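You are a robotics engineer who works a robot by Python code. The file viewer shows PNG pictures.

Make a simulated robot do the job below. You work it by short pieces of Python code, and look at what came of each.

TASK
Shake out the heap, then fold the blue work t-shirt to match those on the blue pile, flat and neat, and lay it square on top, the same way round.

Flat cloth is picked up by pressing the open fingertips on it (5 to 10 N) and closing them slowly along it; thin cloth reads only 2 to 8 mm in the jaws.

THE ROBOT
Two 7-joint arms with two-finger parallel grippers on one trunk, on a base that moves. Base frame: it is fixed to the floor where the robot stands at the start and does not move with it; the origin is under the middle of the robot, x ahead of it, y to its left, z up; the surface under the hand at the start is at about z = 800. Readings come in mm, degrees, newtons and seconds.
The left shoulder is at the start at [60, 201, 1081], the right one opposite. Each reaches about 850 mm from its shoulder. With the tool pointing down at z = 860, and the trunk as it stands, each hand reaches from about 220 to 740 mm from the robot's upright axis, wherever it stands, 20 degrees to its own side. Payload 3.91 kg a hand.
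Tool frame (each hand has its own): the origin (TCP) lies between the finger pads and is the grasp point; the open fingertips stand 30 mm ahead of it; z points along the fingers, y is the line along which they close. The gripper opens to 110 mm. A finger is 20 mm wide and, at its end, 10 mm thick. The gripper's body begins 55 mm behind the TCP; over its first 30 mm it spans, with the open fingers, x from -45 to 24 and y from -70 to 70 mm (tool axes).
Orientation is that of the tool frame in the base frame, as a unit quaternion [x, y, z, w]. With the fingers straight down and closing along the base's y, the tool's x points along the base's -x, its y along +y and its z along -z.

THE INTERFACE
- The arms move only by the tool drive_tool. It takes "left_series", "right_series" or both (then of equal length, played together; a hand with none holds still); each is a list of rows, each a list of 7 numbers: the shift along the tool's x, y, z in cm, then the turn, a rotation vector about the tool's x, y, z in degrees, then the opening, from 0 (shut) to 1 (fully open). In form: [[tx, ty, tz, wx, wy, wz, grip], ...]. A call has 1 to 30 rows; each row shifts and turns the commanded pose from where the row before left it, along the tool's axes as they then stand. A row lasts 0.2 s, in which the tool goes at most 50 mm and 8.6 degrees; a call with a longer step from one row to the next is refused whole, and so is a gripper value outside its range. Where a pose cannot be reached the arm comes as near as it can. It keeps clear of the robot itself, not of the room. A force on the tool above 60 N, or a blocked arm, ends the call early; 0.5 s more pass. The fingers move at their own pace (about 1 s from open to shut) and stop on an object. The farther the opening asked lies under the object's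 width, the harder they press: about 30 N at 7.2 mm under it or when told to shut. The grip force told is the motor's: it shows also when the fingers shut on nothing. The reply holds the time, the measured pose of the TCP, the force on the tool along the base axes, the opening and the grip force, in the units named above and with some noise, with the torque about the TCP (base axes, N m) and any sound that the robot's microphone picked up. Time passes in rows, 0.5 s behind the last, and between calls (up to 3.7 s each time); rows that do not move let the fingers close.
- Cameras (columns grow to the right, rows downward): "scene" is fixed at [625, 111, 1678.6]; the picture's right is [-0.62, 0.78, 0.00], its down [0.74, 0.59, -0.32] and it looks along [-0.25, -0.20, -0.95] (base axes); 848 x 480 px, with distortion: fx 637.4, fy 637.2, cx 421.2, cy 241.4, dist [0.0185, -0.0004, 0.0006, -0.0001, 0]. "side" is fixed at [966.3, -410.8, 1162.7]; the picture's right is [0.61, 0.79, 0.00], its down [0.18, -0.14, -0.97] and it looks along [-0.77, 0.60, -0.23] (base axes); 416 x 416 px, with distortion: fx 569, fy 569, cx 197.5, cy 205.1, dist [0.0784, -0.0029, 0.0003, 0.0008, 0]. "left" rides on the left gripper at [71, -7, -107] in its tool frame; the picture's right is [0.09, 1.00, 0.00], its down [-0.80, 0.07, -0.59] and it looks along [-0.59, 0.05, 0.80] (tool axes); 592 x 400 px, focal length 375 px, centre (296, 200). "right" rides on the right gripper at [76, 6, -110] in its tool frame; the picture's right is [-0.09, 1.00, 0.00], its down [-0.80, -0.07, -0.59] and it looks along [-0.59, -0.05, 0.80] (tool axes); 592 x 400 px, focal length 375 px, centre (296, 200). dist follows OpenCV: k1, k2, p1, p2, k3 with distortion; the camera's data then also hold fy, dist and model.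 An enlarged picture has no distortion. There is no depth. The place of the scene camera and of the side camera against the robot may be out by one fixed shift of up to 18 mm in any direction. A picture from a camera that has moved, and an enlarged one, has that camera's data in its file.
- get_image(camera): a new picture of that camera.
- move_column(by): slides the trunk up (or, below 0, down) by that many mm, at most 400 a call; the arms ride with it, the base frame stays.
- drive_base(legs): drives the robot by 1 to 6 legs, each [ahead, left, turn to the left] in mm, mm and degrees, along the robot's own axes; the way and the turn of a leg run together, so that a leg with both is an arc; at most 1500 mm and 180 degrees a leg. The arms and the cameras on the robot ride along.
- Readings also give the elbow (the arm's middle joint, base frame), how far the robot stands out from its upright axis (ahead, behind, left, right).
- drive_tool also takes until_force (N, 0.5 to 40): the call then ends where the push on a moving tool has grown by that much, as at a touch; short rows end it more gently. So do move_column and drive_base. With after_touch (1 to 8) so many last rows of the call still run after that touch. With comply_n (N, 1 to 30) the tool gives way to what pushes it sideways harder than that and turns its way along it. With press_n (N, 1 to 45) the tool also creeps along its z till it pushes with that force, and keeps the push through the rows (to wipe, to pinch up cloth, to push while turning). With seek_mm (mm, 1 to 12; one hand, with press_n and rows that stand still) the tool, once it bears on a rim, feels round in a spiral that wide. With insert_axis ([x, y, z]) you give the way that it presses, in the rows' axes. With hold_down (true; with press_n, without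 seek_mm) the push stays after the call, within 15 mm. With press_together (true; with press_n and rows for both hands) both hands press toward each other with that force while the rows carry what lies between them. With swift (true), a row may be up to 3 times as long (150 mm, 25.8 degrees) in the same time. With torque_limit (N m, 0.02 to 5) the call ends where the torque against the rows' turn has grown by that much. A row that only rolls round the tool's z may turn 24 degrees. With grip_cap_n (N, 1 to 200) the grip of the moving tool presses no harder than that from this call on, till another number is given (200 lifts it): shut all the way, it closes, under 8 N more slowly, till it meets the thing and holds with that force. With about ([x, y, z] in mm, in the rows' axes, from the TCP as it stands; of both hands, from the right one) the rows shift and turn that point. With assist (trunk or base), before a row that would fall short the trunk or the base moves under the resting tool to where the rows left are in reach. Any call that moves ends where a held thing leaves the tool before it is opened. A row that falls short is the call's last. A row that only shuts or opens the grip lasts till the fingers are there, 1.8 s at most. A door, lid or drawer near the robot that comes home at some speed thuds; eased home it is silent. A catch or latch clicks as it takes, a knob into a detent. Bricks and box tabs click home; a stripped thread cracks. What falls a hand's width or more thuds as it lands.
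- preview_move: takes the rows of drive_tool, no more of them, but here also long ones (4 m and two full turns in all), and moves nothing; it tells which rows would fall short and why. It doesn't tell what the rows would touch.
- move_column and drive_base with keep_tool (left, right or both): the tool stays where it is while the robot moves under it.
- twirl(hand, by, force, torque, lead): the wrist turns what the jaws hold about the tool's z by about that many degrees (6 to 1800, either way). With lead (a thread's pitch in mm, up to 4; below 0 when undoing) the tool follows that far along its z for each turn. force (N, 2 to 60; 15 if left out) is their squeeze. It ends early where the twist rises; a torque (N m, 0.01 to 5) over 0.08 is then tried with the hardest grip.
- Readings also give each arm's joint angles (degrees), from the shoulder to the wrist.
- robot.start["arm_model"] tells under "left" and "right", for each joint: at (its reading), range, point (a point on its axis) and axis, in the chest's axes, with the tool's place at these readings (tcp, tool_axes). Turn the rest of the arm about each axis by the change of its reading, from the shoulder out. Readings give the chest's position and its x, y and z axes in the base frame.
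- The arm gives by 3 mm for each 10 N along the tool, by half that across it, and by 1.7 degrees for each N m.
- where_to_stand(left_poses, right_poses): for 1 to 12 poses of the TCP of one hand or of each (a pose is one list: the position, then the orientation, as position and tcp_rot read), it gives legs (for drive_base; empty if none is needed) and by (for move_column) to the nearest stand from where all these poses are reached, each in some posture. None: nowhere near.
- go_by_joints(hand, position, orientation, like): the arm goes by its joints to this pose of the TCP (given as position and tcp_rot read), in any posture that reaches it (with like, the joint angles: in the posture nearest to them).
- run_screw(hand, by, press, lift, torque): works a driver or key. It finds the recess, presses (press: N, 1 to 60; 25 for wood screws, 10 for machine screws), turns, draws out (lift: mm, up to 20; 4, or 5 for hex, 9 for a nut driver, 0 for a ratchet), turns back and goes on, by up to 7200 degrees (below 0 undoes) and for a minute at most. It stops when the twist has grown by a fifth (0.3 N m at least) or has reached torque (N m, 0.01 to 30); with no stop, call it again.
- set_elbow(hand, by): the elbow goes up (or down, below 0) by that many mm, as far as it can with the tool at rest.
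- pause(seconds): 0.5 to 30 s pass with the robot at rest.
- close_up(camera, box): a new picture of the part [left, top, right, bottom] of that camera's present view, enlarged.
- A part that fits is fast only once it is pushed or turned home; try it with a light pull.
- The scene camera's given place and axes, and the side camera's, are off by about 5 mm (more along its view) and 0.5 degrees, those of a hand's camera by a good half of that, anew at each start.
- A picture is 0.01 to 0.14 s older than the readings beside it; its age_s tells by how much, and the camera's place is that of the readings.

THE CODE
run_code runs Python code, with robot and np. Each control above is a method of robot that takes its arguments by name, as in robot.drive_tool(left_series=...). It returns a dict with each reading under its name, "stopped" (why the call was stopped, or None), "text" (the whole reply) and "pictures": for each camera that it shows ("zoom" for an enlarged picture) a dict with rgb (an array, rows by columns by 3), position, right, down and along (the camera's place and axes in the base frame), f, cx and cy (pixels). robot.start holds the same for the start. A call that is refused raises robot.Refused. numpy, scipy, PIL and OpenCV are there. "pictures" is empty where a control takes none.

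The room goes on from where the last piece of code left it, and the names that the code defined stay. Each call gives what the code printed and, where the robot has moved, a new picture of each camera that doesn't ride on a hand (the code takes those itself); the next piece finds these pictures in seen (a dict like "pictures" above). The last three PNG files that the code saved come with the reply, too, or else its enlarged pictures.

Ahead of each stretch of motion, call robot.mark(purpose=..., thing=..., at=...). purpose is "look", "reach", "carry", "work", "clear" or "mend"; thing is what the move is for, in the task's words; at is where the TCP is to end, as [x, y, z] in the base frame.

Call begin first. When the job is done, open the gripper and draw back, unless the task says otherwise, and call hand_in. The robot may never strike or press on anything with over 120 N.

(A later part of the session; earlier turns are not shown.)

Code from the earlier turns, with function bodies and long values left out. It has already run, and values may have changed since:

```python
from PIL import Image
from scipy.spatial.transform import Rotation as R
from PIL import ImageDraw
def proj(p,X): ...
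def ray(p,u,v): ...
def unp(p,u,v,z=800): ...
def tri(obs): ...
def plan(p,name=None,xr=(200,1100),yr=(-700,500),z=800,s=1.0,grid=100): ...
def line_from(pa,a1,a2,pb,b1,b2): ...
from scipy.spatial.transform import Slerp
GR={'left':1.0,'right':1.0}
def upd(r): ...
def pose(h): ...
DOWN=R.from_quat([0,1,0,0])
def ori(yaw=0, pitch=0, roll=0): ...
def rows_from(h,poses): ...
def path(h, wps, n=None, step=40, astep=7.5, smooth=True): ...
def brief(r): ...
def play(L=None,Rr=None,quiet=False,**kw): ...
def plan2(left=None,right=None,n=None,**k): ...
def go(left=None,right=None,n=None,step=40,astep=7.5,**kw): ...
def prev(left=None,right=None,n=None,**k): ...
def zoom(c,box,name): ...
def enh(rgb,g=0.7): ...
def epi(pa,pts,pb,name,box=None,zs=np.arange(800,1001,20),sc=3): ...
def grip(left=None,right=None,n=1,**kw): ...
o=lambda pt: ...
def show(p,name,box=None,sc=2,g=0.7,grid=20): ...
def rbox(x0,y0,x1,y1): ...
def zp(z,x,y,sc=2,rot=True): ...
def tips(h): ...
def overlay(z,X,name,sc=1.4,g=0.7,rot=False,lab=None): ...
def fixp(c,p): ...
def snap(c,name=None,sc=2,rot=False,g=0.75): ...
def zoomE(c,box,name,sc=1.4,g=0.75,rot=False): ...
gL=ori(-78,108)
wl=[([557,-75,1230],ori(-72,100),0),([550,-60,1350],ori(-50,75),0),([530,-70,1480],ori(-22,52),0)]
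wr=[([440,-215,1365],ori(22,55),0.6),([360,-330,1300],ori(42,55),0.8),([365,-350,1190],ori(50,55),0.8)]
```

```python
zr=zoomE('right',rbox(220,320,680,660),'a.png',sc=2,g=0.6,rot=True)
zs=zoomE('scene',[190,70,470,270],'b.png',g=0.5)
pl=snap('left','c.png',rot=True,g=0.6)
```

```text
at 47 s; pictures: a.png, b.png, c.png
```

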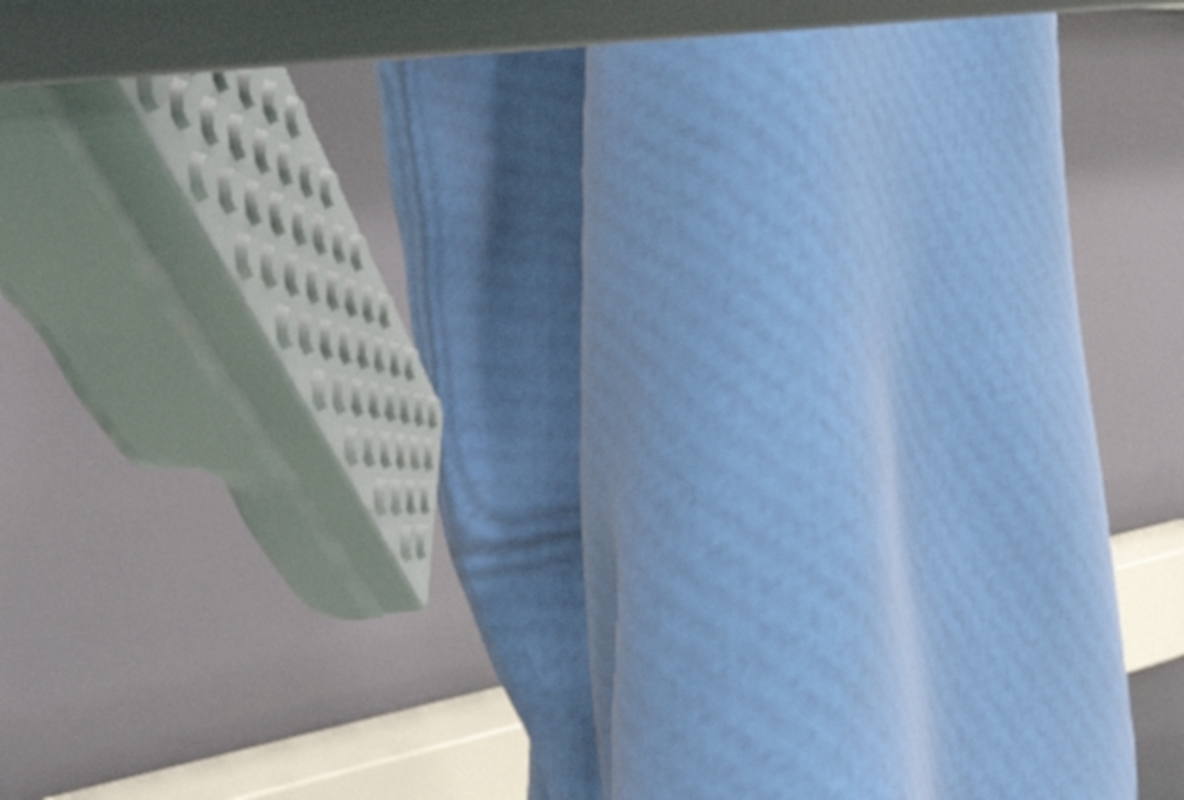

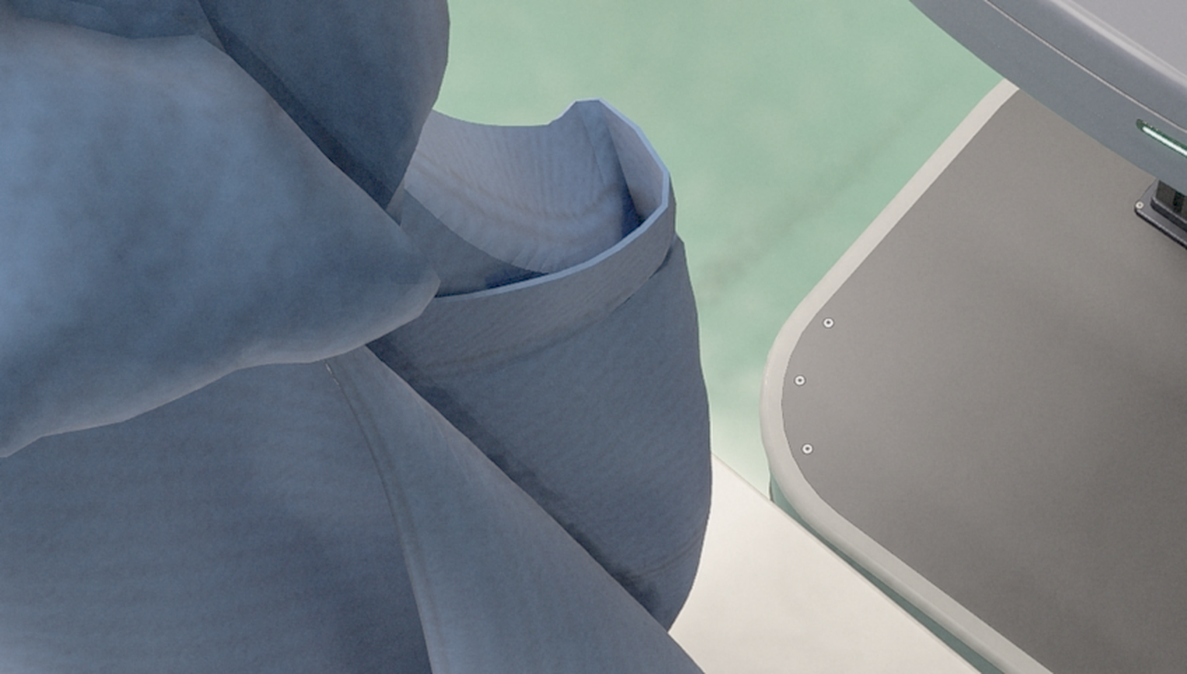

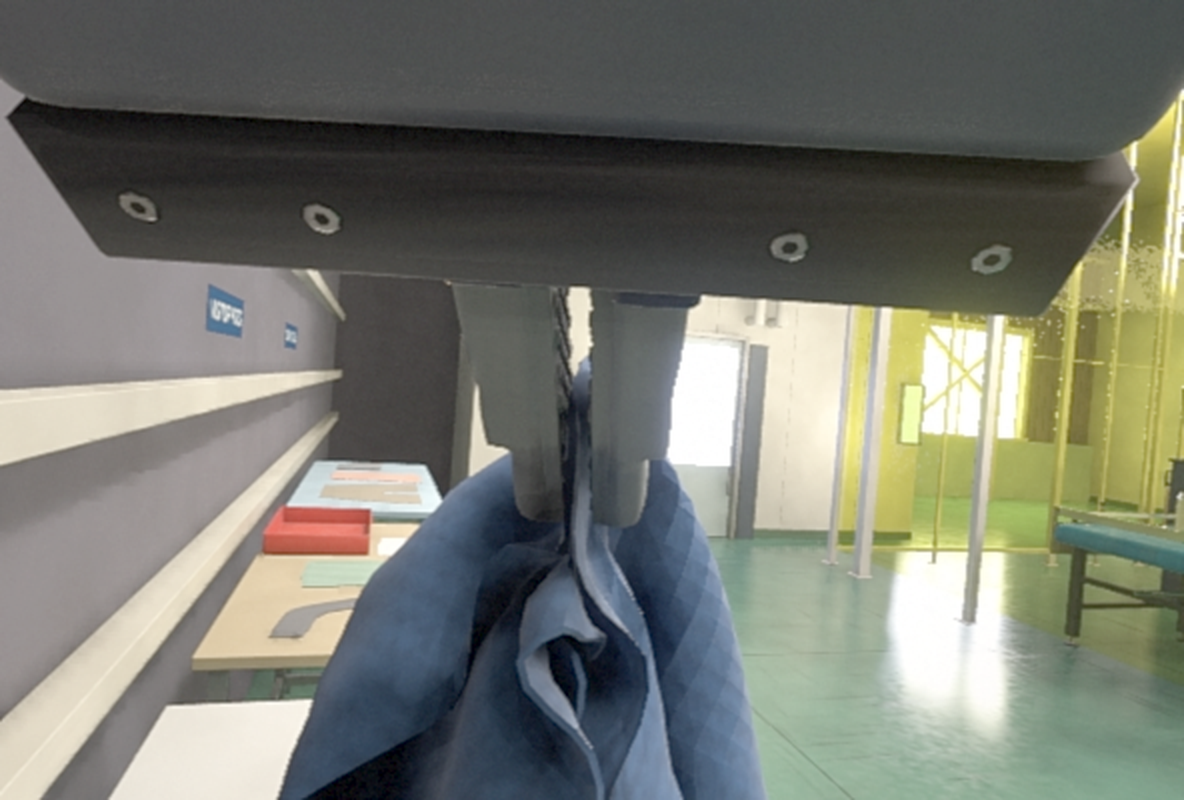

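```python
X,e=tri([zp(zr,458,552),zp(zs,703,545,1.4,False)]); print(X,e)
I=Image.open('b.png'); D=ImageDraw.Draw(I)
for q,c in zip([(378,62),(410,300),(440,480),(460,552),(570,535),(530,740)],['red','yellow','lime','magenta','cyan','white']):
    _,u,v=zp(zr,*q); d=ray(zr,u,v); ts=np.arange(340,521,20); X=[zr['position']+d*t for t in ts]
    qq=np.array([proj(zs,x) for x in X])*1.4; D.line([tuple(a) for a in qq],fill=c)
    for a,t in zip(qq,ts): D.ellipse([a[0]-2,a[1]-2,a[0]+2,a[1]+2],fill=c); D.text((a[0]+3,a[1]+3),str(t),fill=c)
    print(c,np.round(zr['position']+d*420),np.round(d,3))
I.save('b.png')
```

```text
[ 489.31709818  -43.12132857 1123.63268959] [array([-5. ,  0.3]), array([ 5.9, -2.3])]
red [ 457.  -77. 1243.] [0.441 0.89  0.112]
yellow [ 461.  -76. 1189.] [ 0.452  0.892 -0.018]
lime [ 464.  -80. 1147.] [ 0.457  0.882 -0.116]
magenta [ 466.  -84. 1131.] [ 0.461  0.874 -0.155]
cyan [ 487.  -96. 1132.] [ 0.512  0.845 -0.152]
white [ 472.  -98. 1089.] [ 0.477  0.841 -0.254]
at 47 s; pictures: b.png
```

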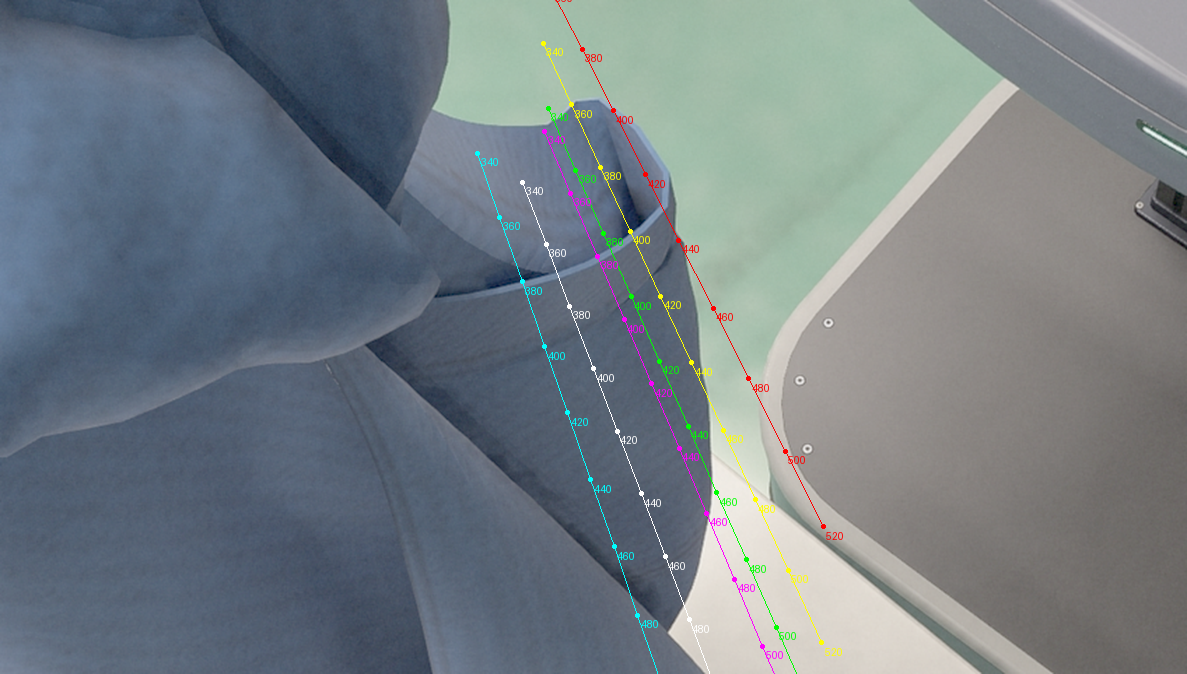

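```python
gR=ori(8,68)
tipR=np.array([481,-49,1152.])
pre=tipR-gR.apply([0,0,1])*85
w=[([375,-170,1190],ori(25,63),0.65),(pre,gR,0.55)]
prev(right=w+[(tipR,gR,0.55)])
robot.mark(purpose='reach',thing='blue work t-shirt (left shoulder)',at=tipR.tolist())
go(right=w,step=35)
pr=snap('right'); overlay(pr,[tipR,[484,-49,1125],[475,-49,1188]],'a.png',sc=2,g=0.6,rot=True)
```

```text
every row is in reach
t 51.4 stop=None
 left p=[ 528.   -67.9 1479.7] z=[ 0.73 -0.3  -0.61] y=[ 0.37  0.93 -0.  ] F=[-0.1, -0.1, -1.2] gap=4.5 j=[-48, 25, -23, 35, -10, 78, -1] el=[151.0, 74.0, 1405.0]
 right p=[ 400.6  -60.4 1182.7] z=[ 0.92  0.13 -0.38] y=[-0.14  0.99 -0.01] F=[-0.4, -0.2, 0.1] gap=60.8 j=[67, -40, 112, 117, -67, 21, 102] el=[-32.0, -232.0, 1391.0]
at 52 s; pictures: scene, side, a.png
```

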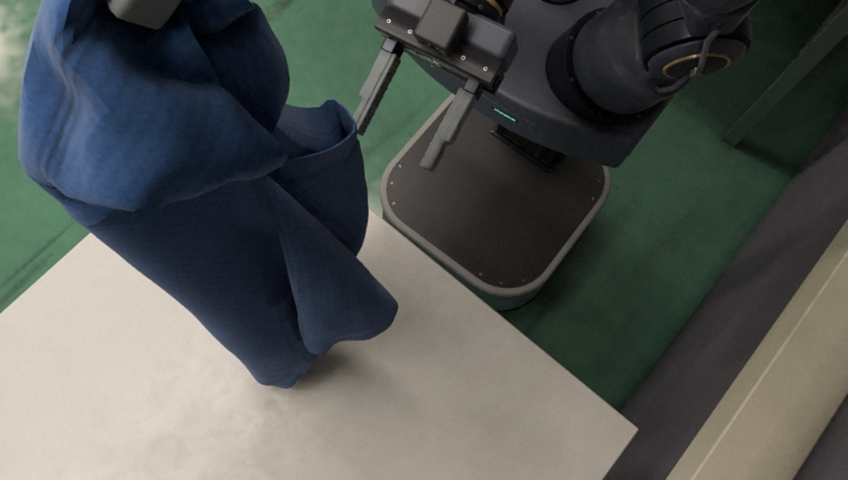

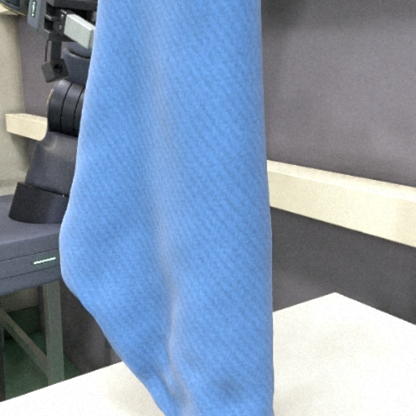

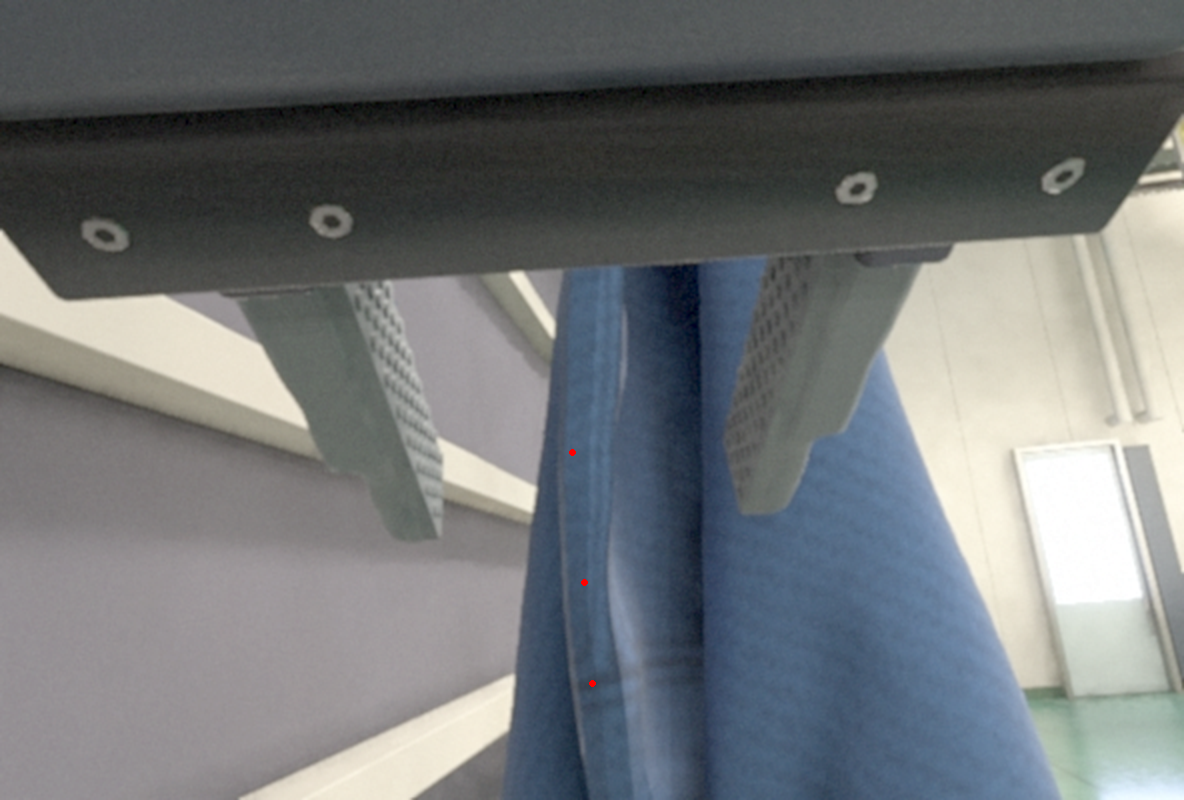

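```python
zr2=zoomE('right',rbox(400,470,860,790),'a.png',sc=2,g=0.6,rot=True)
zs=zoomE('scene',[230,80,480,260],None); overlay(zs,[tipR,[484,-49,1125],[475,-49,1188]]+tips('right'),'b.png',g=0.5)
```

```text
at 52 s; pictures: a.png, b.png
```

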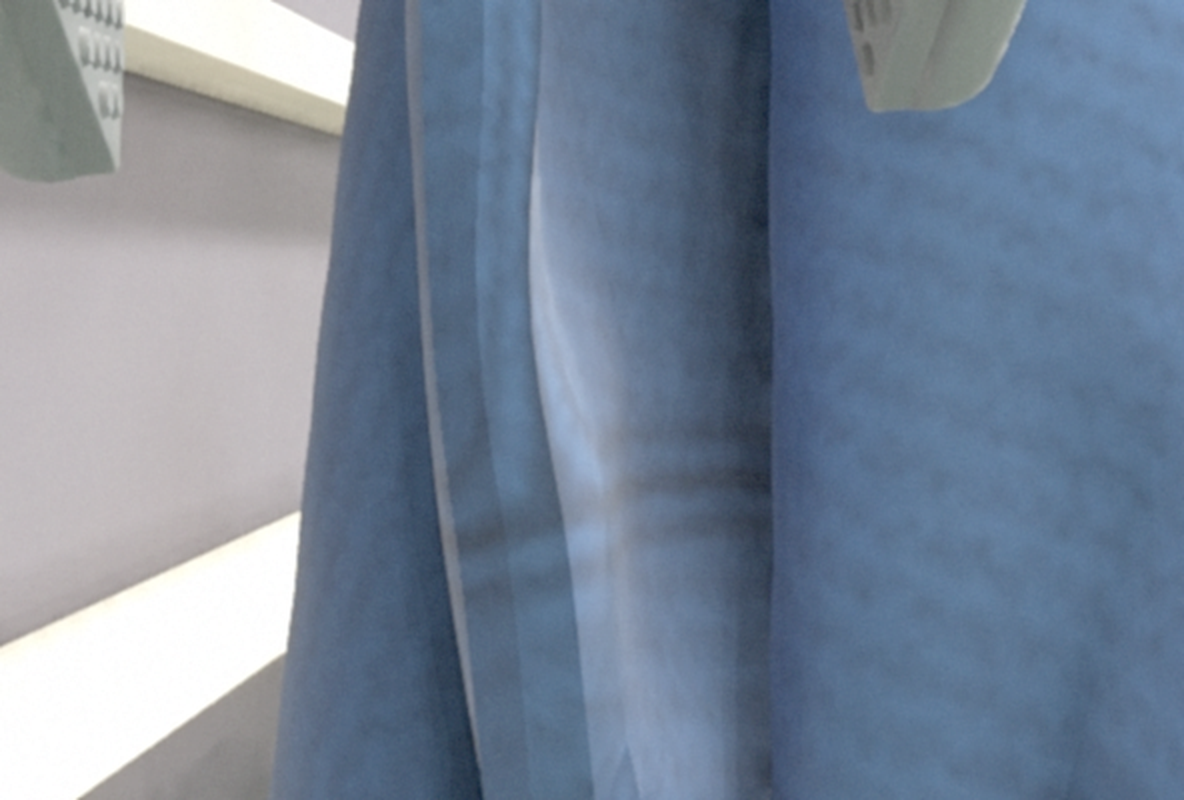

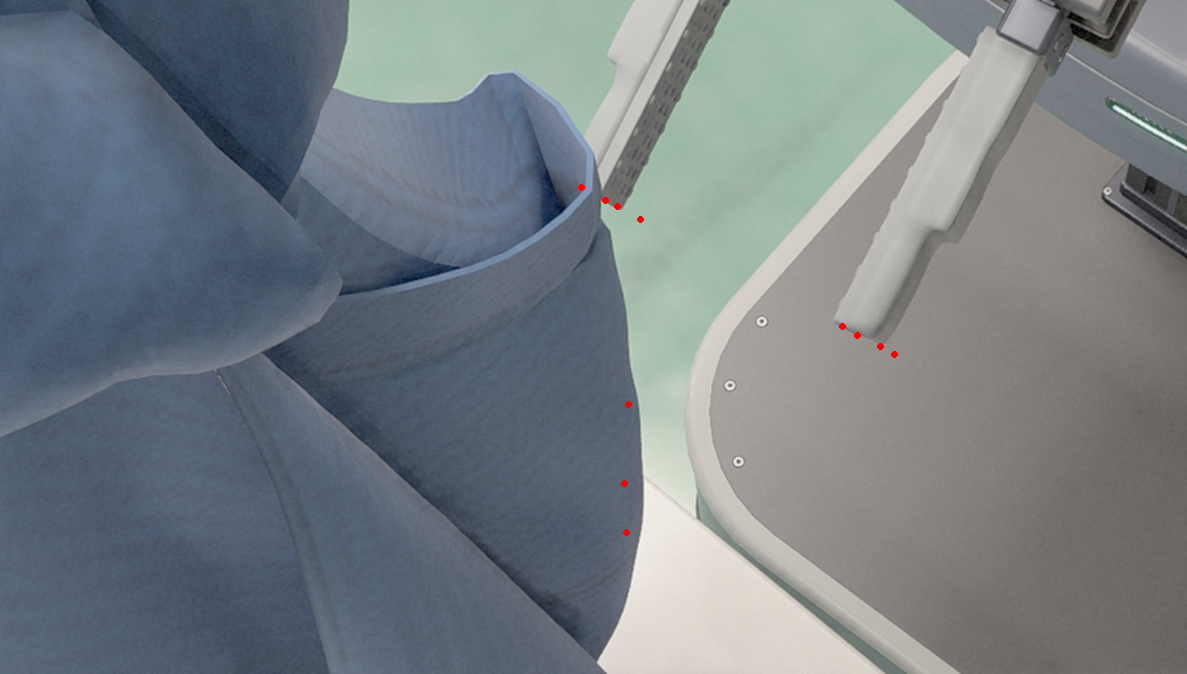

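```python
go(right=[([486,-52,1154],gR,0.5)],step=25,quiet=True)
grip(right=0)
pr=snap('right','a.png',rot=True,g=0.6)
```

```text
t 56.2 stop=None
 left p=[ 528.   -67.7 1479.7] z=[ 0.73 -0.29 -0.61] y=[ 0.37  0.93 -0.  ] F=[0.2, 0.1, -1.4] gap=4.5 j=[-48, 25, -23, 35, -10, 78, -1] el=[151.0, 75.0, 1404.9]
 right p=[ 486.6  -52.6 1153.9] z=[ 0.92  0.13 -0.38] y=[-0.14  0.99  0.01] F=[-0.4, 0.0, 0.2] gap=4.5 j=[88, -47, 121, 108, -89, 14, 122] el=[44.0, -183.0, 1383.0]
at 57 s; pictures: scene, side, a.png
```

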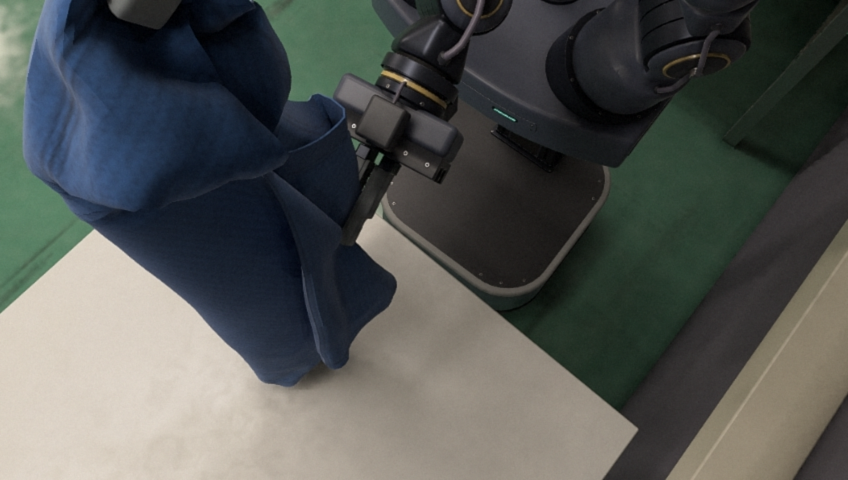

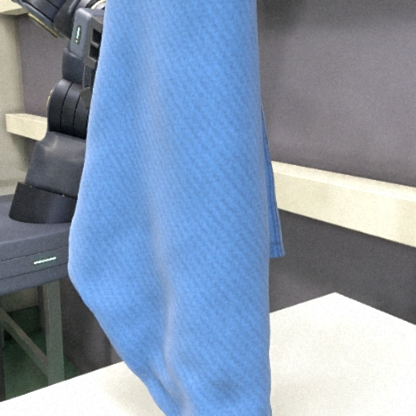

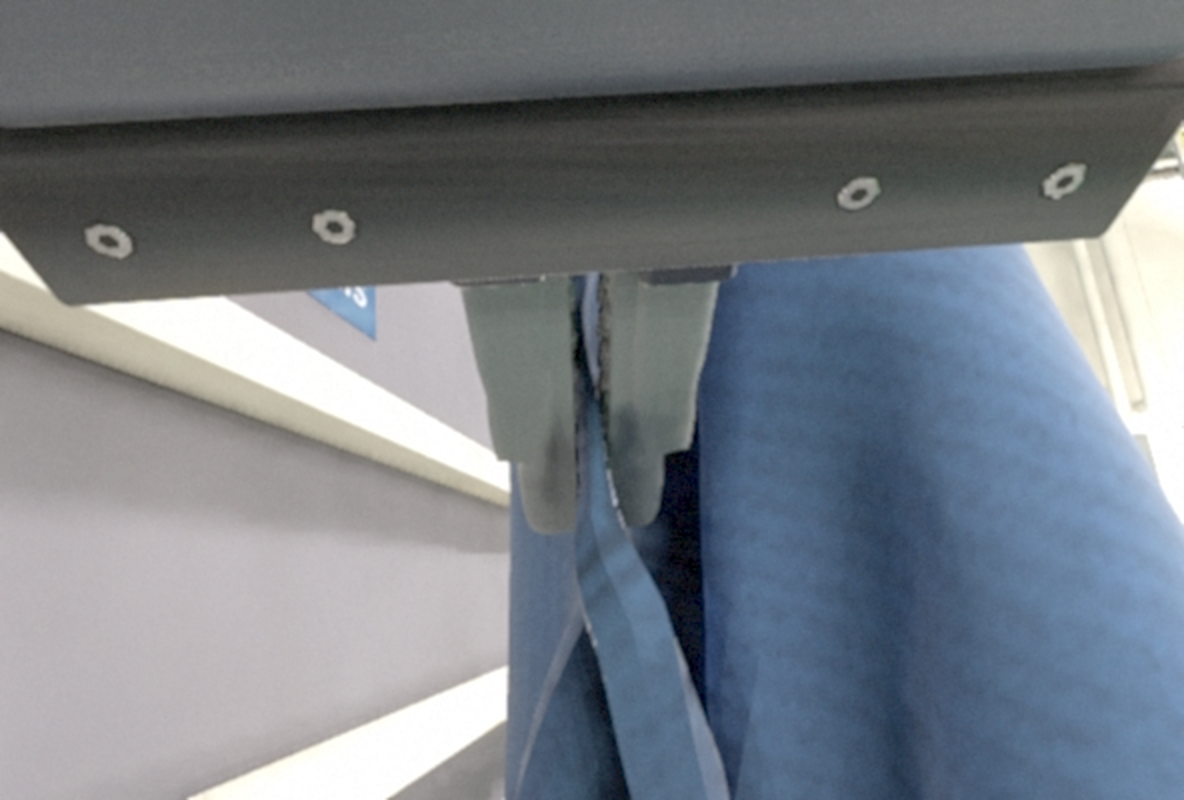

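```python
def oR(p,yaw=0,roll=90):
    return R.from_euler('z',yaw,degrees=True)*R.from_euler('y',-p,degrees=True)*R.from_euler('z',roll,degrees=True)*DOWN
print(oR(50).as_matrix().round(2))
pl0=pose('left')[0]; pr0=pose('right')[0]
wl=[];wr=[]
for k in range(1,7):
    s=k/6; a=np.radians(90*s)
    L=pl0+(np.array([515,35,1490])-pl0)*s
    Rr=L+np.array([-41*(1-s)-45*np.sin(2*a),-322*np.sin(a)+15*(1-s),-322*np.cos(a)])
    wl.append((L,ori(-22*(1-s),52-4*s),0)); wr.append((Rr,oR(68-15*s,8*(1-s),90*s),0))
    print(np.round(L),np.round(Rr),np.round(np.linalg.norm(L-Rr)))
prev(left=wl,right=wr,n=18)
```

```text
[[-0.   -0.64  0.77]
 [-1.    0.   -0.  ]
 [-0.   -0.77 -0.64]]
[ 526.  -51. 1481.] [ 469. -121. 1170.] 324.0
[ 524.  -33. 1483.] [ 457. -184. 1204.] 324.0
[ 522.  -16. 1485.] [ 456. -237. 1257.] 323.0
[5.190e+02 1.000e+00 1.487e+03] [ 467. -273. 1326.] 322.0
[ 517.   18. 1488.] [ 488. -291. 1405.] 321.0
[ 515.   35. 1490.] [ 515. -287. 1490.] 322.0
every row is in reach
at 58 s; pictures: scene, side
```

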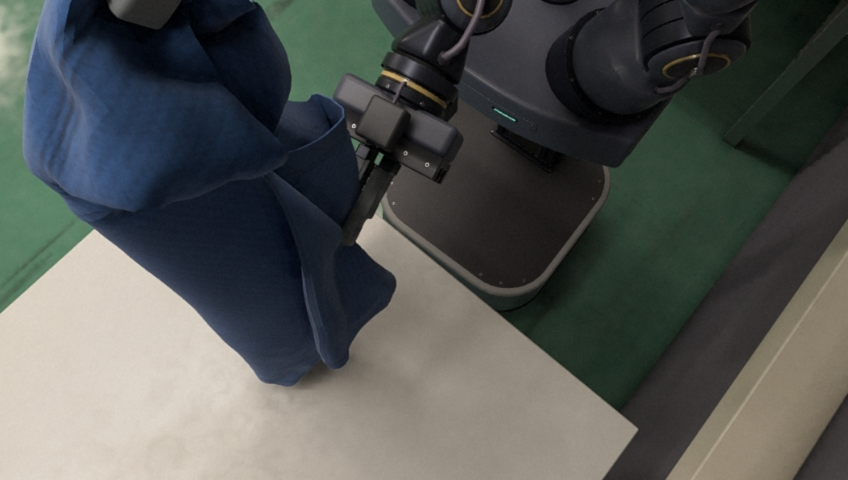

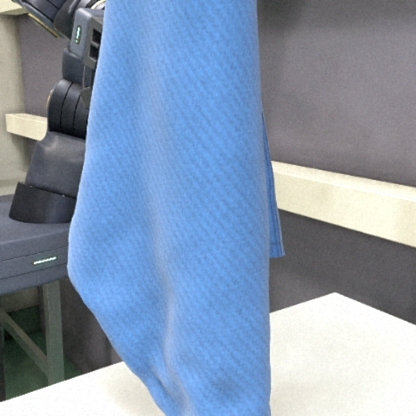

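```python
def sync(wl,wr,step=40,astep=7.5,n=None):
    out=[]; A={}
    for h,w in(('left',wl),('right',wr)):
        p,r=pose(h); Ps=[p];Rs=[r];Gs=[GR[h]]
        for q in w:
            Ps.append(Ps[-1] if q[0] is None else np.asarray(q[0],float)); Rs.append(Rs[-1] if q[1] is None else q[1]); Gs.append(Gs[-1] if q[2] is None else q[2])
        A[h]=(np.array(Ps),Rs,Gs)
    T=[0]
    for i in range(1,len(wl)+1):
        T.append(T[-1]+max([1e-3]+[max(np.linalg.norm(Ps[i]-Ps[i-1])/step,np.degrees((Rs[i-1].inv()*Rs[i]).magnitude())/astep) for Ps,Rs,Gs in A.values()]))
    if n is None: n=max(1,int(np.ceil(T[-1]-1e-6)))
    ts=np.linspace(0,T[-1],n+1)[1:]
    for h in('left','right'):
        Ps,Rs,Gs=A[h]; sl=Slerp(T,R.concatenate(Rs))
        out.append([(np.array([np.interp(t,T,Ps[:,k]) for k in range(3)]),sl(min(t,T[-1])),np.interp(t,T,Gs)) for t in ts])
    return out
def pv(L=None,Rr=None):
    a={}
    if L: a['left_series']=rows_from('left',L)
    if Rr: a['right_series']=rows_from('right',Rr)
    r=robot.preview_move(**a); print(r['text']); return r
L,Rr=sync(wl,wr,step=32)
robot.mark(purpose='work',thing='blue work t-shirt (spread by the shoulders)',at=[515,-287,1490])
play(L,Rr)
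```

```text
t 61.1 stop=None
 left p=[ 514.    34.  1491.2] z=[ 0.75 -0.   -0.67] y=[0. 1. 0.] F=[0.1, -1.1, -0.1] gap=4.5 j=[-48, 23, -31, 31, -20, 88, 8] el=[144.0, 82.0, 1407.0]
 right p=[ 514.3 -284.9 1491.5] z=[ 0.8 -0.  -0.6] y=[-0.6 -0.  -0.8] F=[-0.3, 1.2, -1.9] gap=4.5 j=[114, -25, 119, 40, -5, 77, -84] el=[112.0, -318.0, 1414.0]
at 61 s; pictures: scene, side
```

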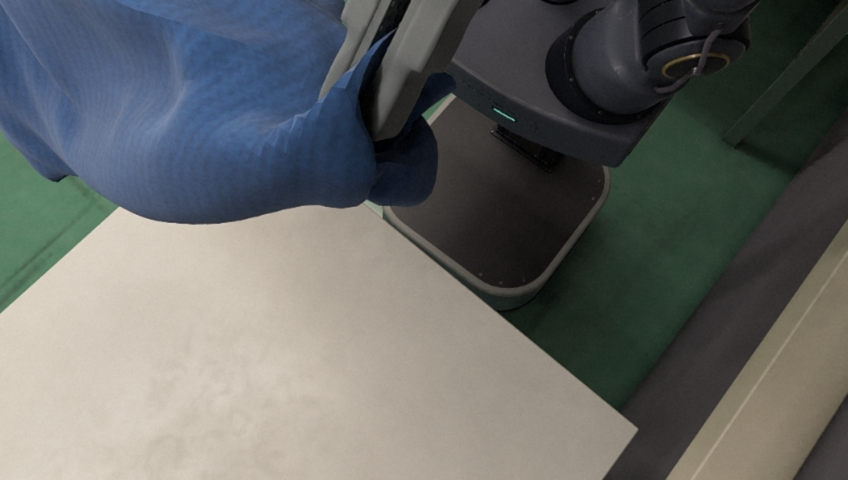

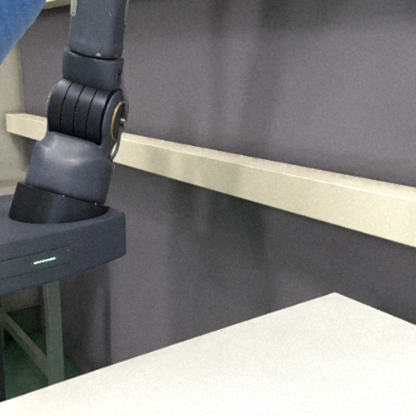

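```python
S=snap('scene','a.png',sc=1.4,g=0.55); D_=snap('side'); pr=snap('right'); pl=snap('left')
def tile(ims,name,h=600):
    ims=[Image.fromarray(i) if isinstance(i,np.ndarray) else i for i in ims]
    ims=[i.resize((int(i.size[0]*h/i.size[1]),h),Image.LANCZOS) for i in ims]
    I=Image.new('RGB',(sum(i.size[0] for i in ims),h)); x=0
    for i in ims: I.paste(i,(x,0)); x+=i.size[0]
    I.save(name)
tile([enh(pl['rgb'],0.6)[::-1,::-1],np.rot90(enh(pr['rgb'],0.6),1)],'c.png')
Image.fromarray(D_['rgb']).resize((832,832),Image.LANCZOS).save('b.png')
```

```text
at 64 s; pictures: a.png, c.png, b.png
```

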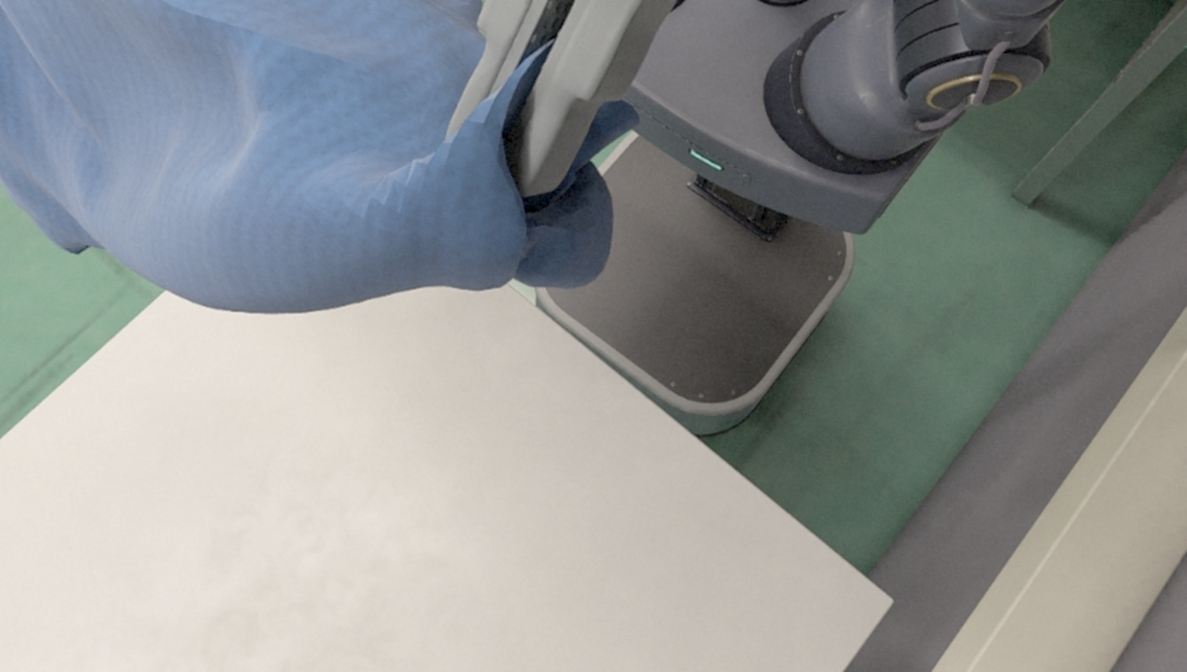

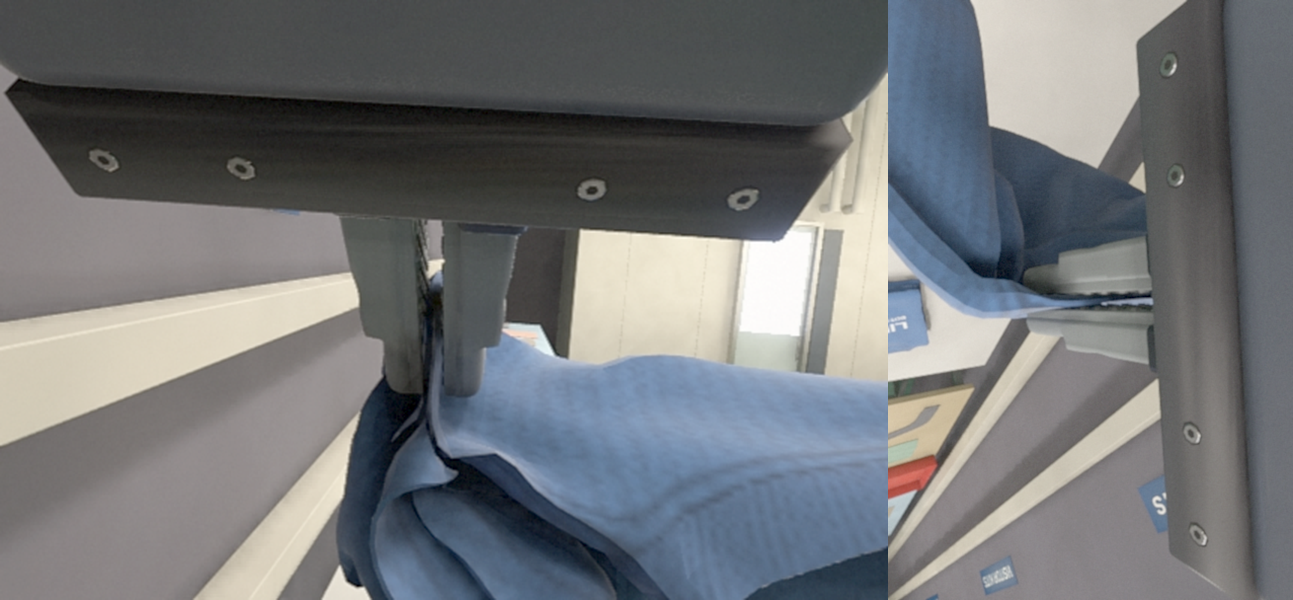

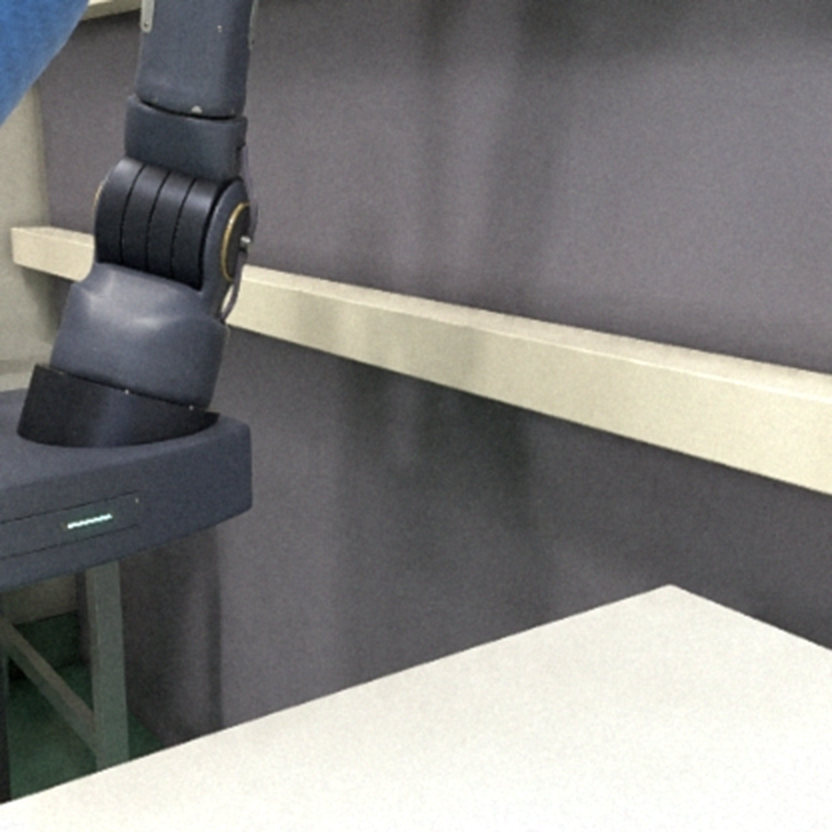

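```python
z=zoomE('right',[190,20,460,230],'a.png',sc=2,g=0.55,rot=True)
pr=snap('right','b.png',rot=True,g=0.55)
```

```text
at 64 s; pictures: a.png, b.png
```

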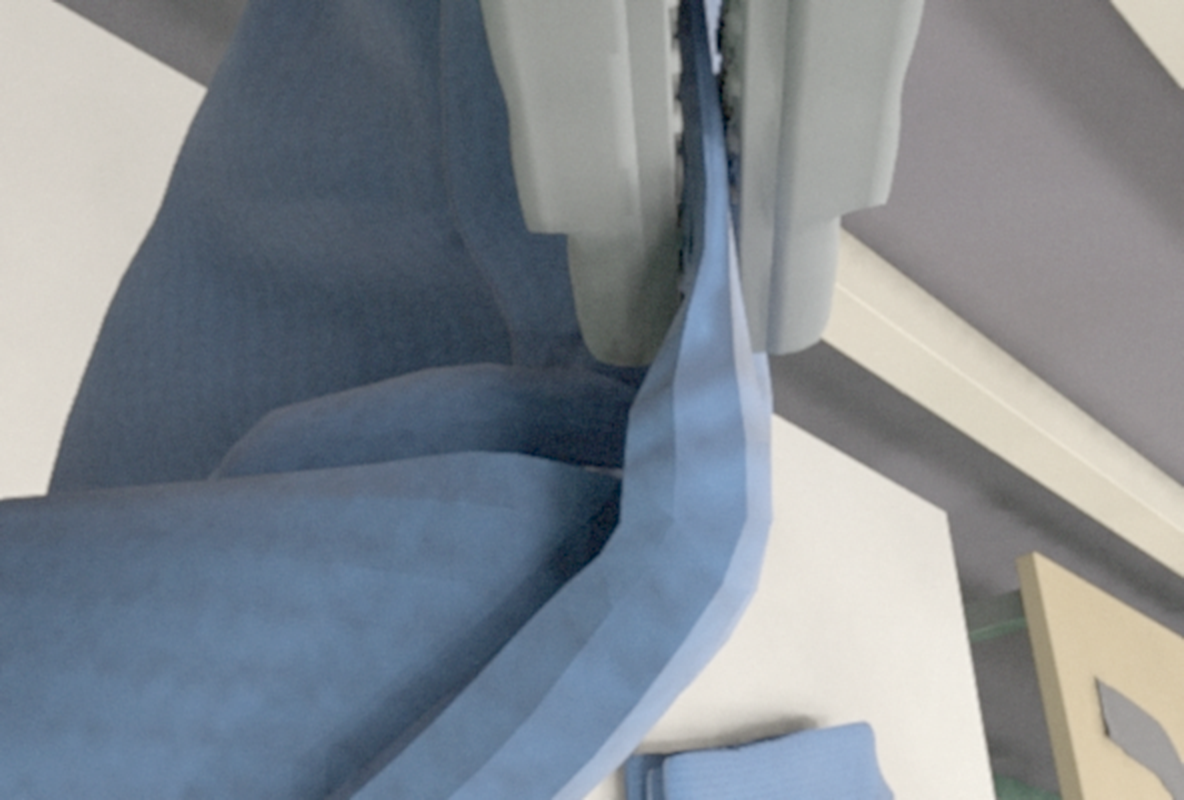

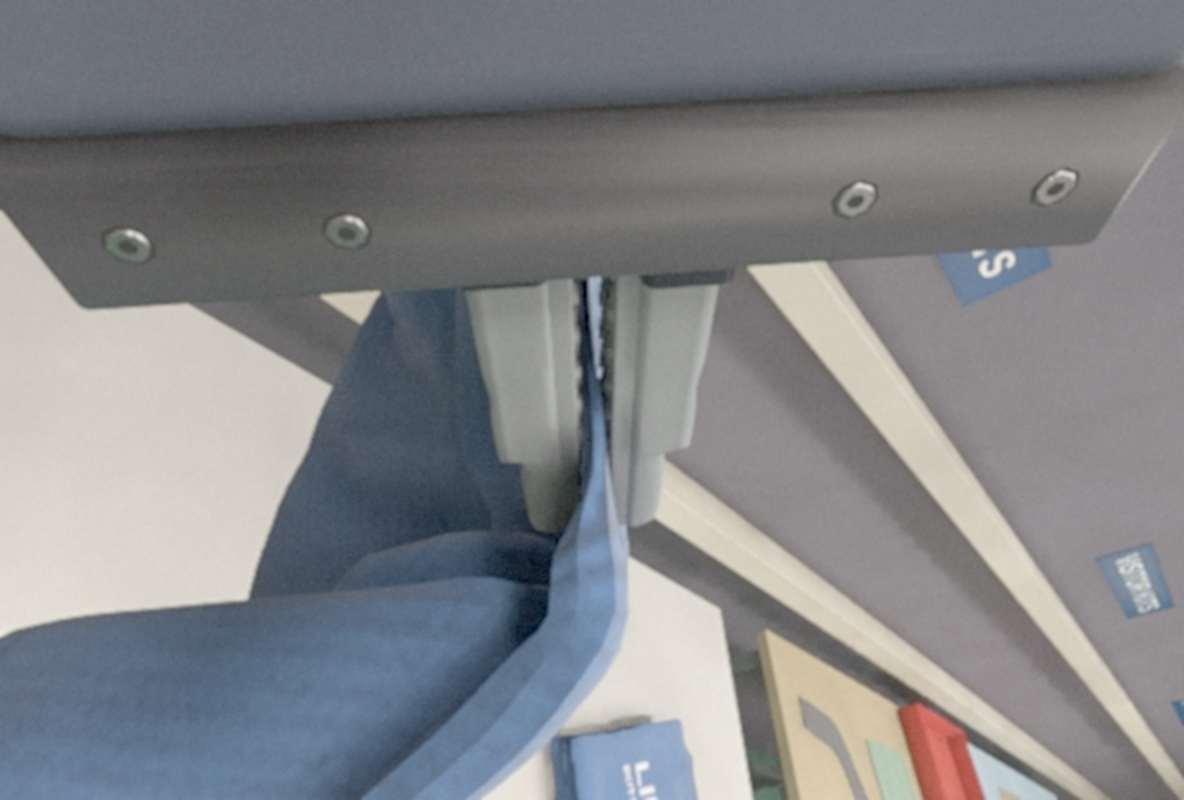

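```python
wl2=wl[-2::-1]+[(pl0,ori(-22,52),0)]; wr2=wr[-2::-1]+[(pr0+[-6,-4,0],gR,0)]
L,Rr=sync(wl2,wr2,step=36)
robot.mark(purpose='mend',thing='blue work t-shirt (free the caught fold)',at=(pr0+[-6,-4,0]).tolist())
play(L,Rr,quiet=True)
```

```text
at 68 s; pictures: scene, side
```

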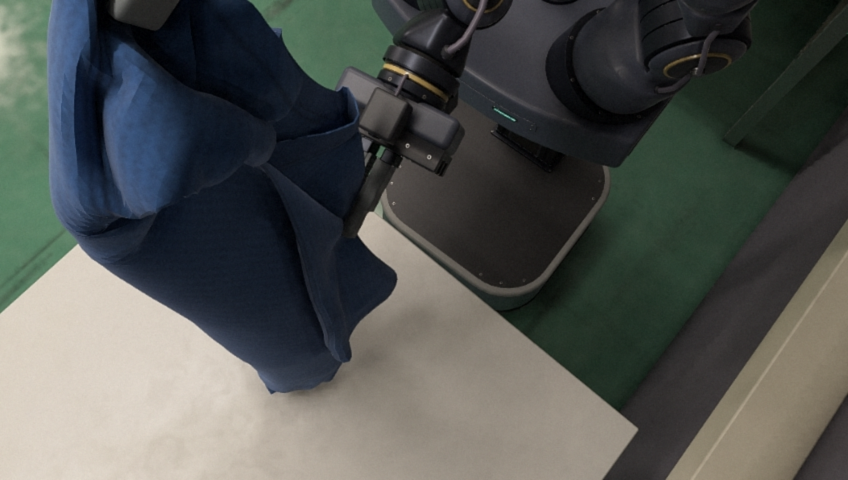

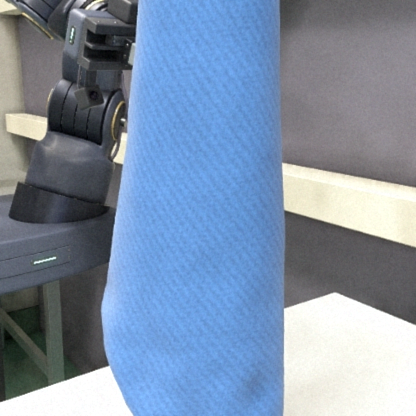

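```python
grip(right=0.32)
pr=snap('right','a.png',rot=True,g=0.6)
zs=zoomE('scene',[230,150,480,390],'b.png',g=0.5)
```

```text
t 70.8 stop=None
 left p=[ 529.   -69.  1478.9] z=[ 0.73 -0.29 -0.62] y=[ 0.37  0.93 -0.  ] F=[0.1, 0.3, -1.2] gap=4.5 j=[-47, 26, -22, 34, -10, 79, -1] el=[155.0, 72.0, 1404.0]
 right p=[ 480.7  -55.9 1153.8] z=[ 0.92  0.13 -0.37] y=[-0.14  0.99 -0.  ] F=[-0.4, -0.2, 0.2] gap=35.3 j=[86, -46, 121, 110, -92, 15, 125] el=[40.0, -187.0, 1386.0]
at 72 s; pictures: scene, side, a.png, b.png
```

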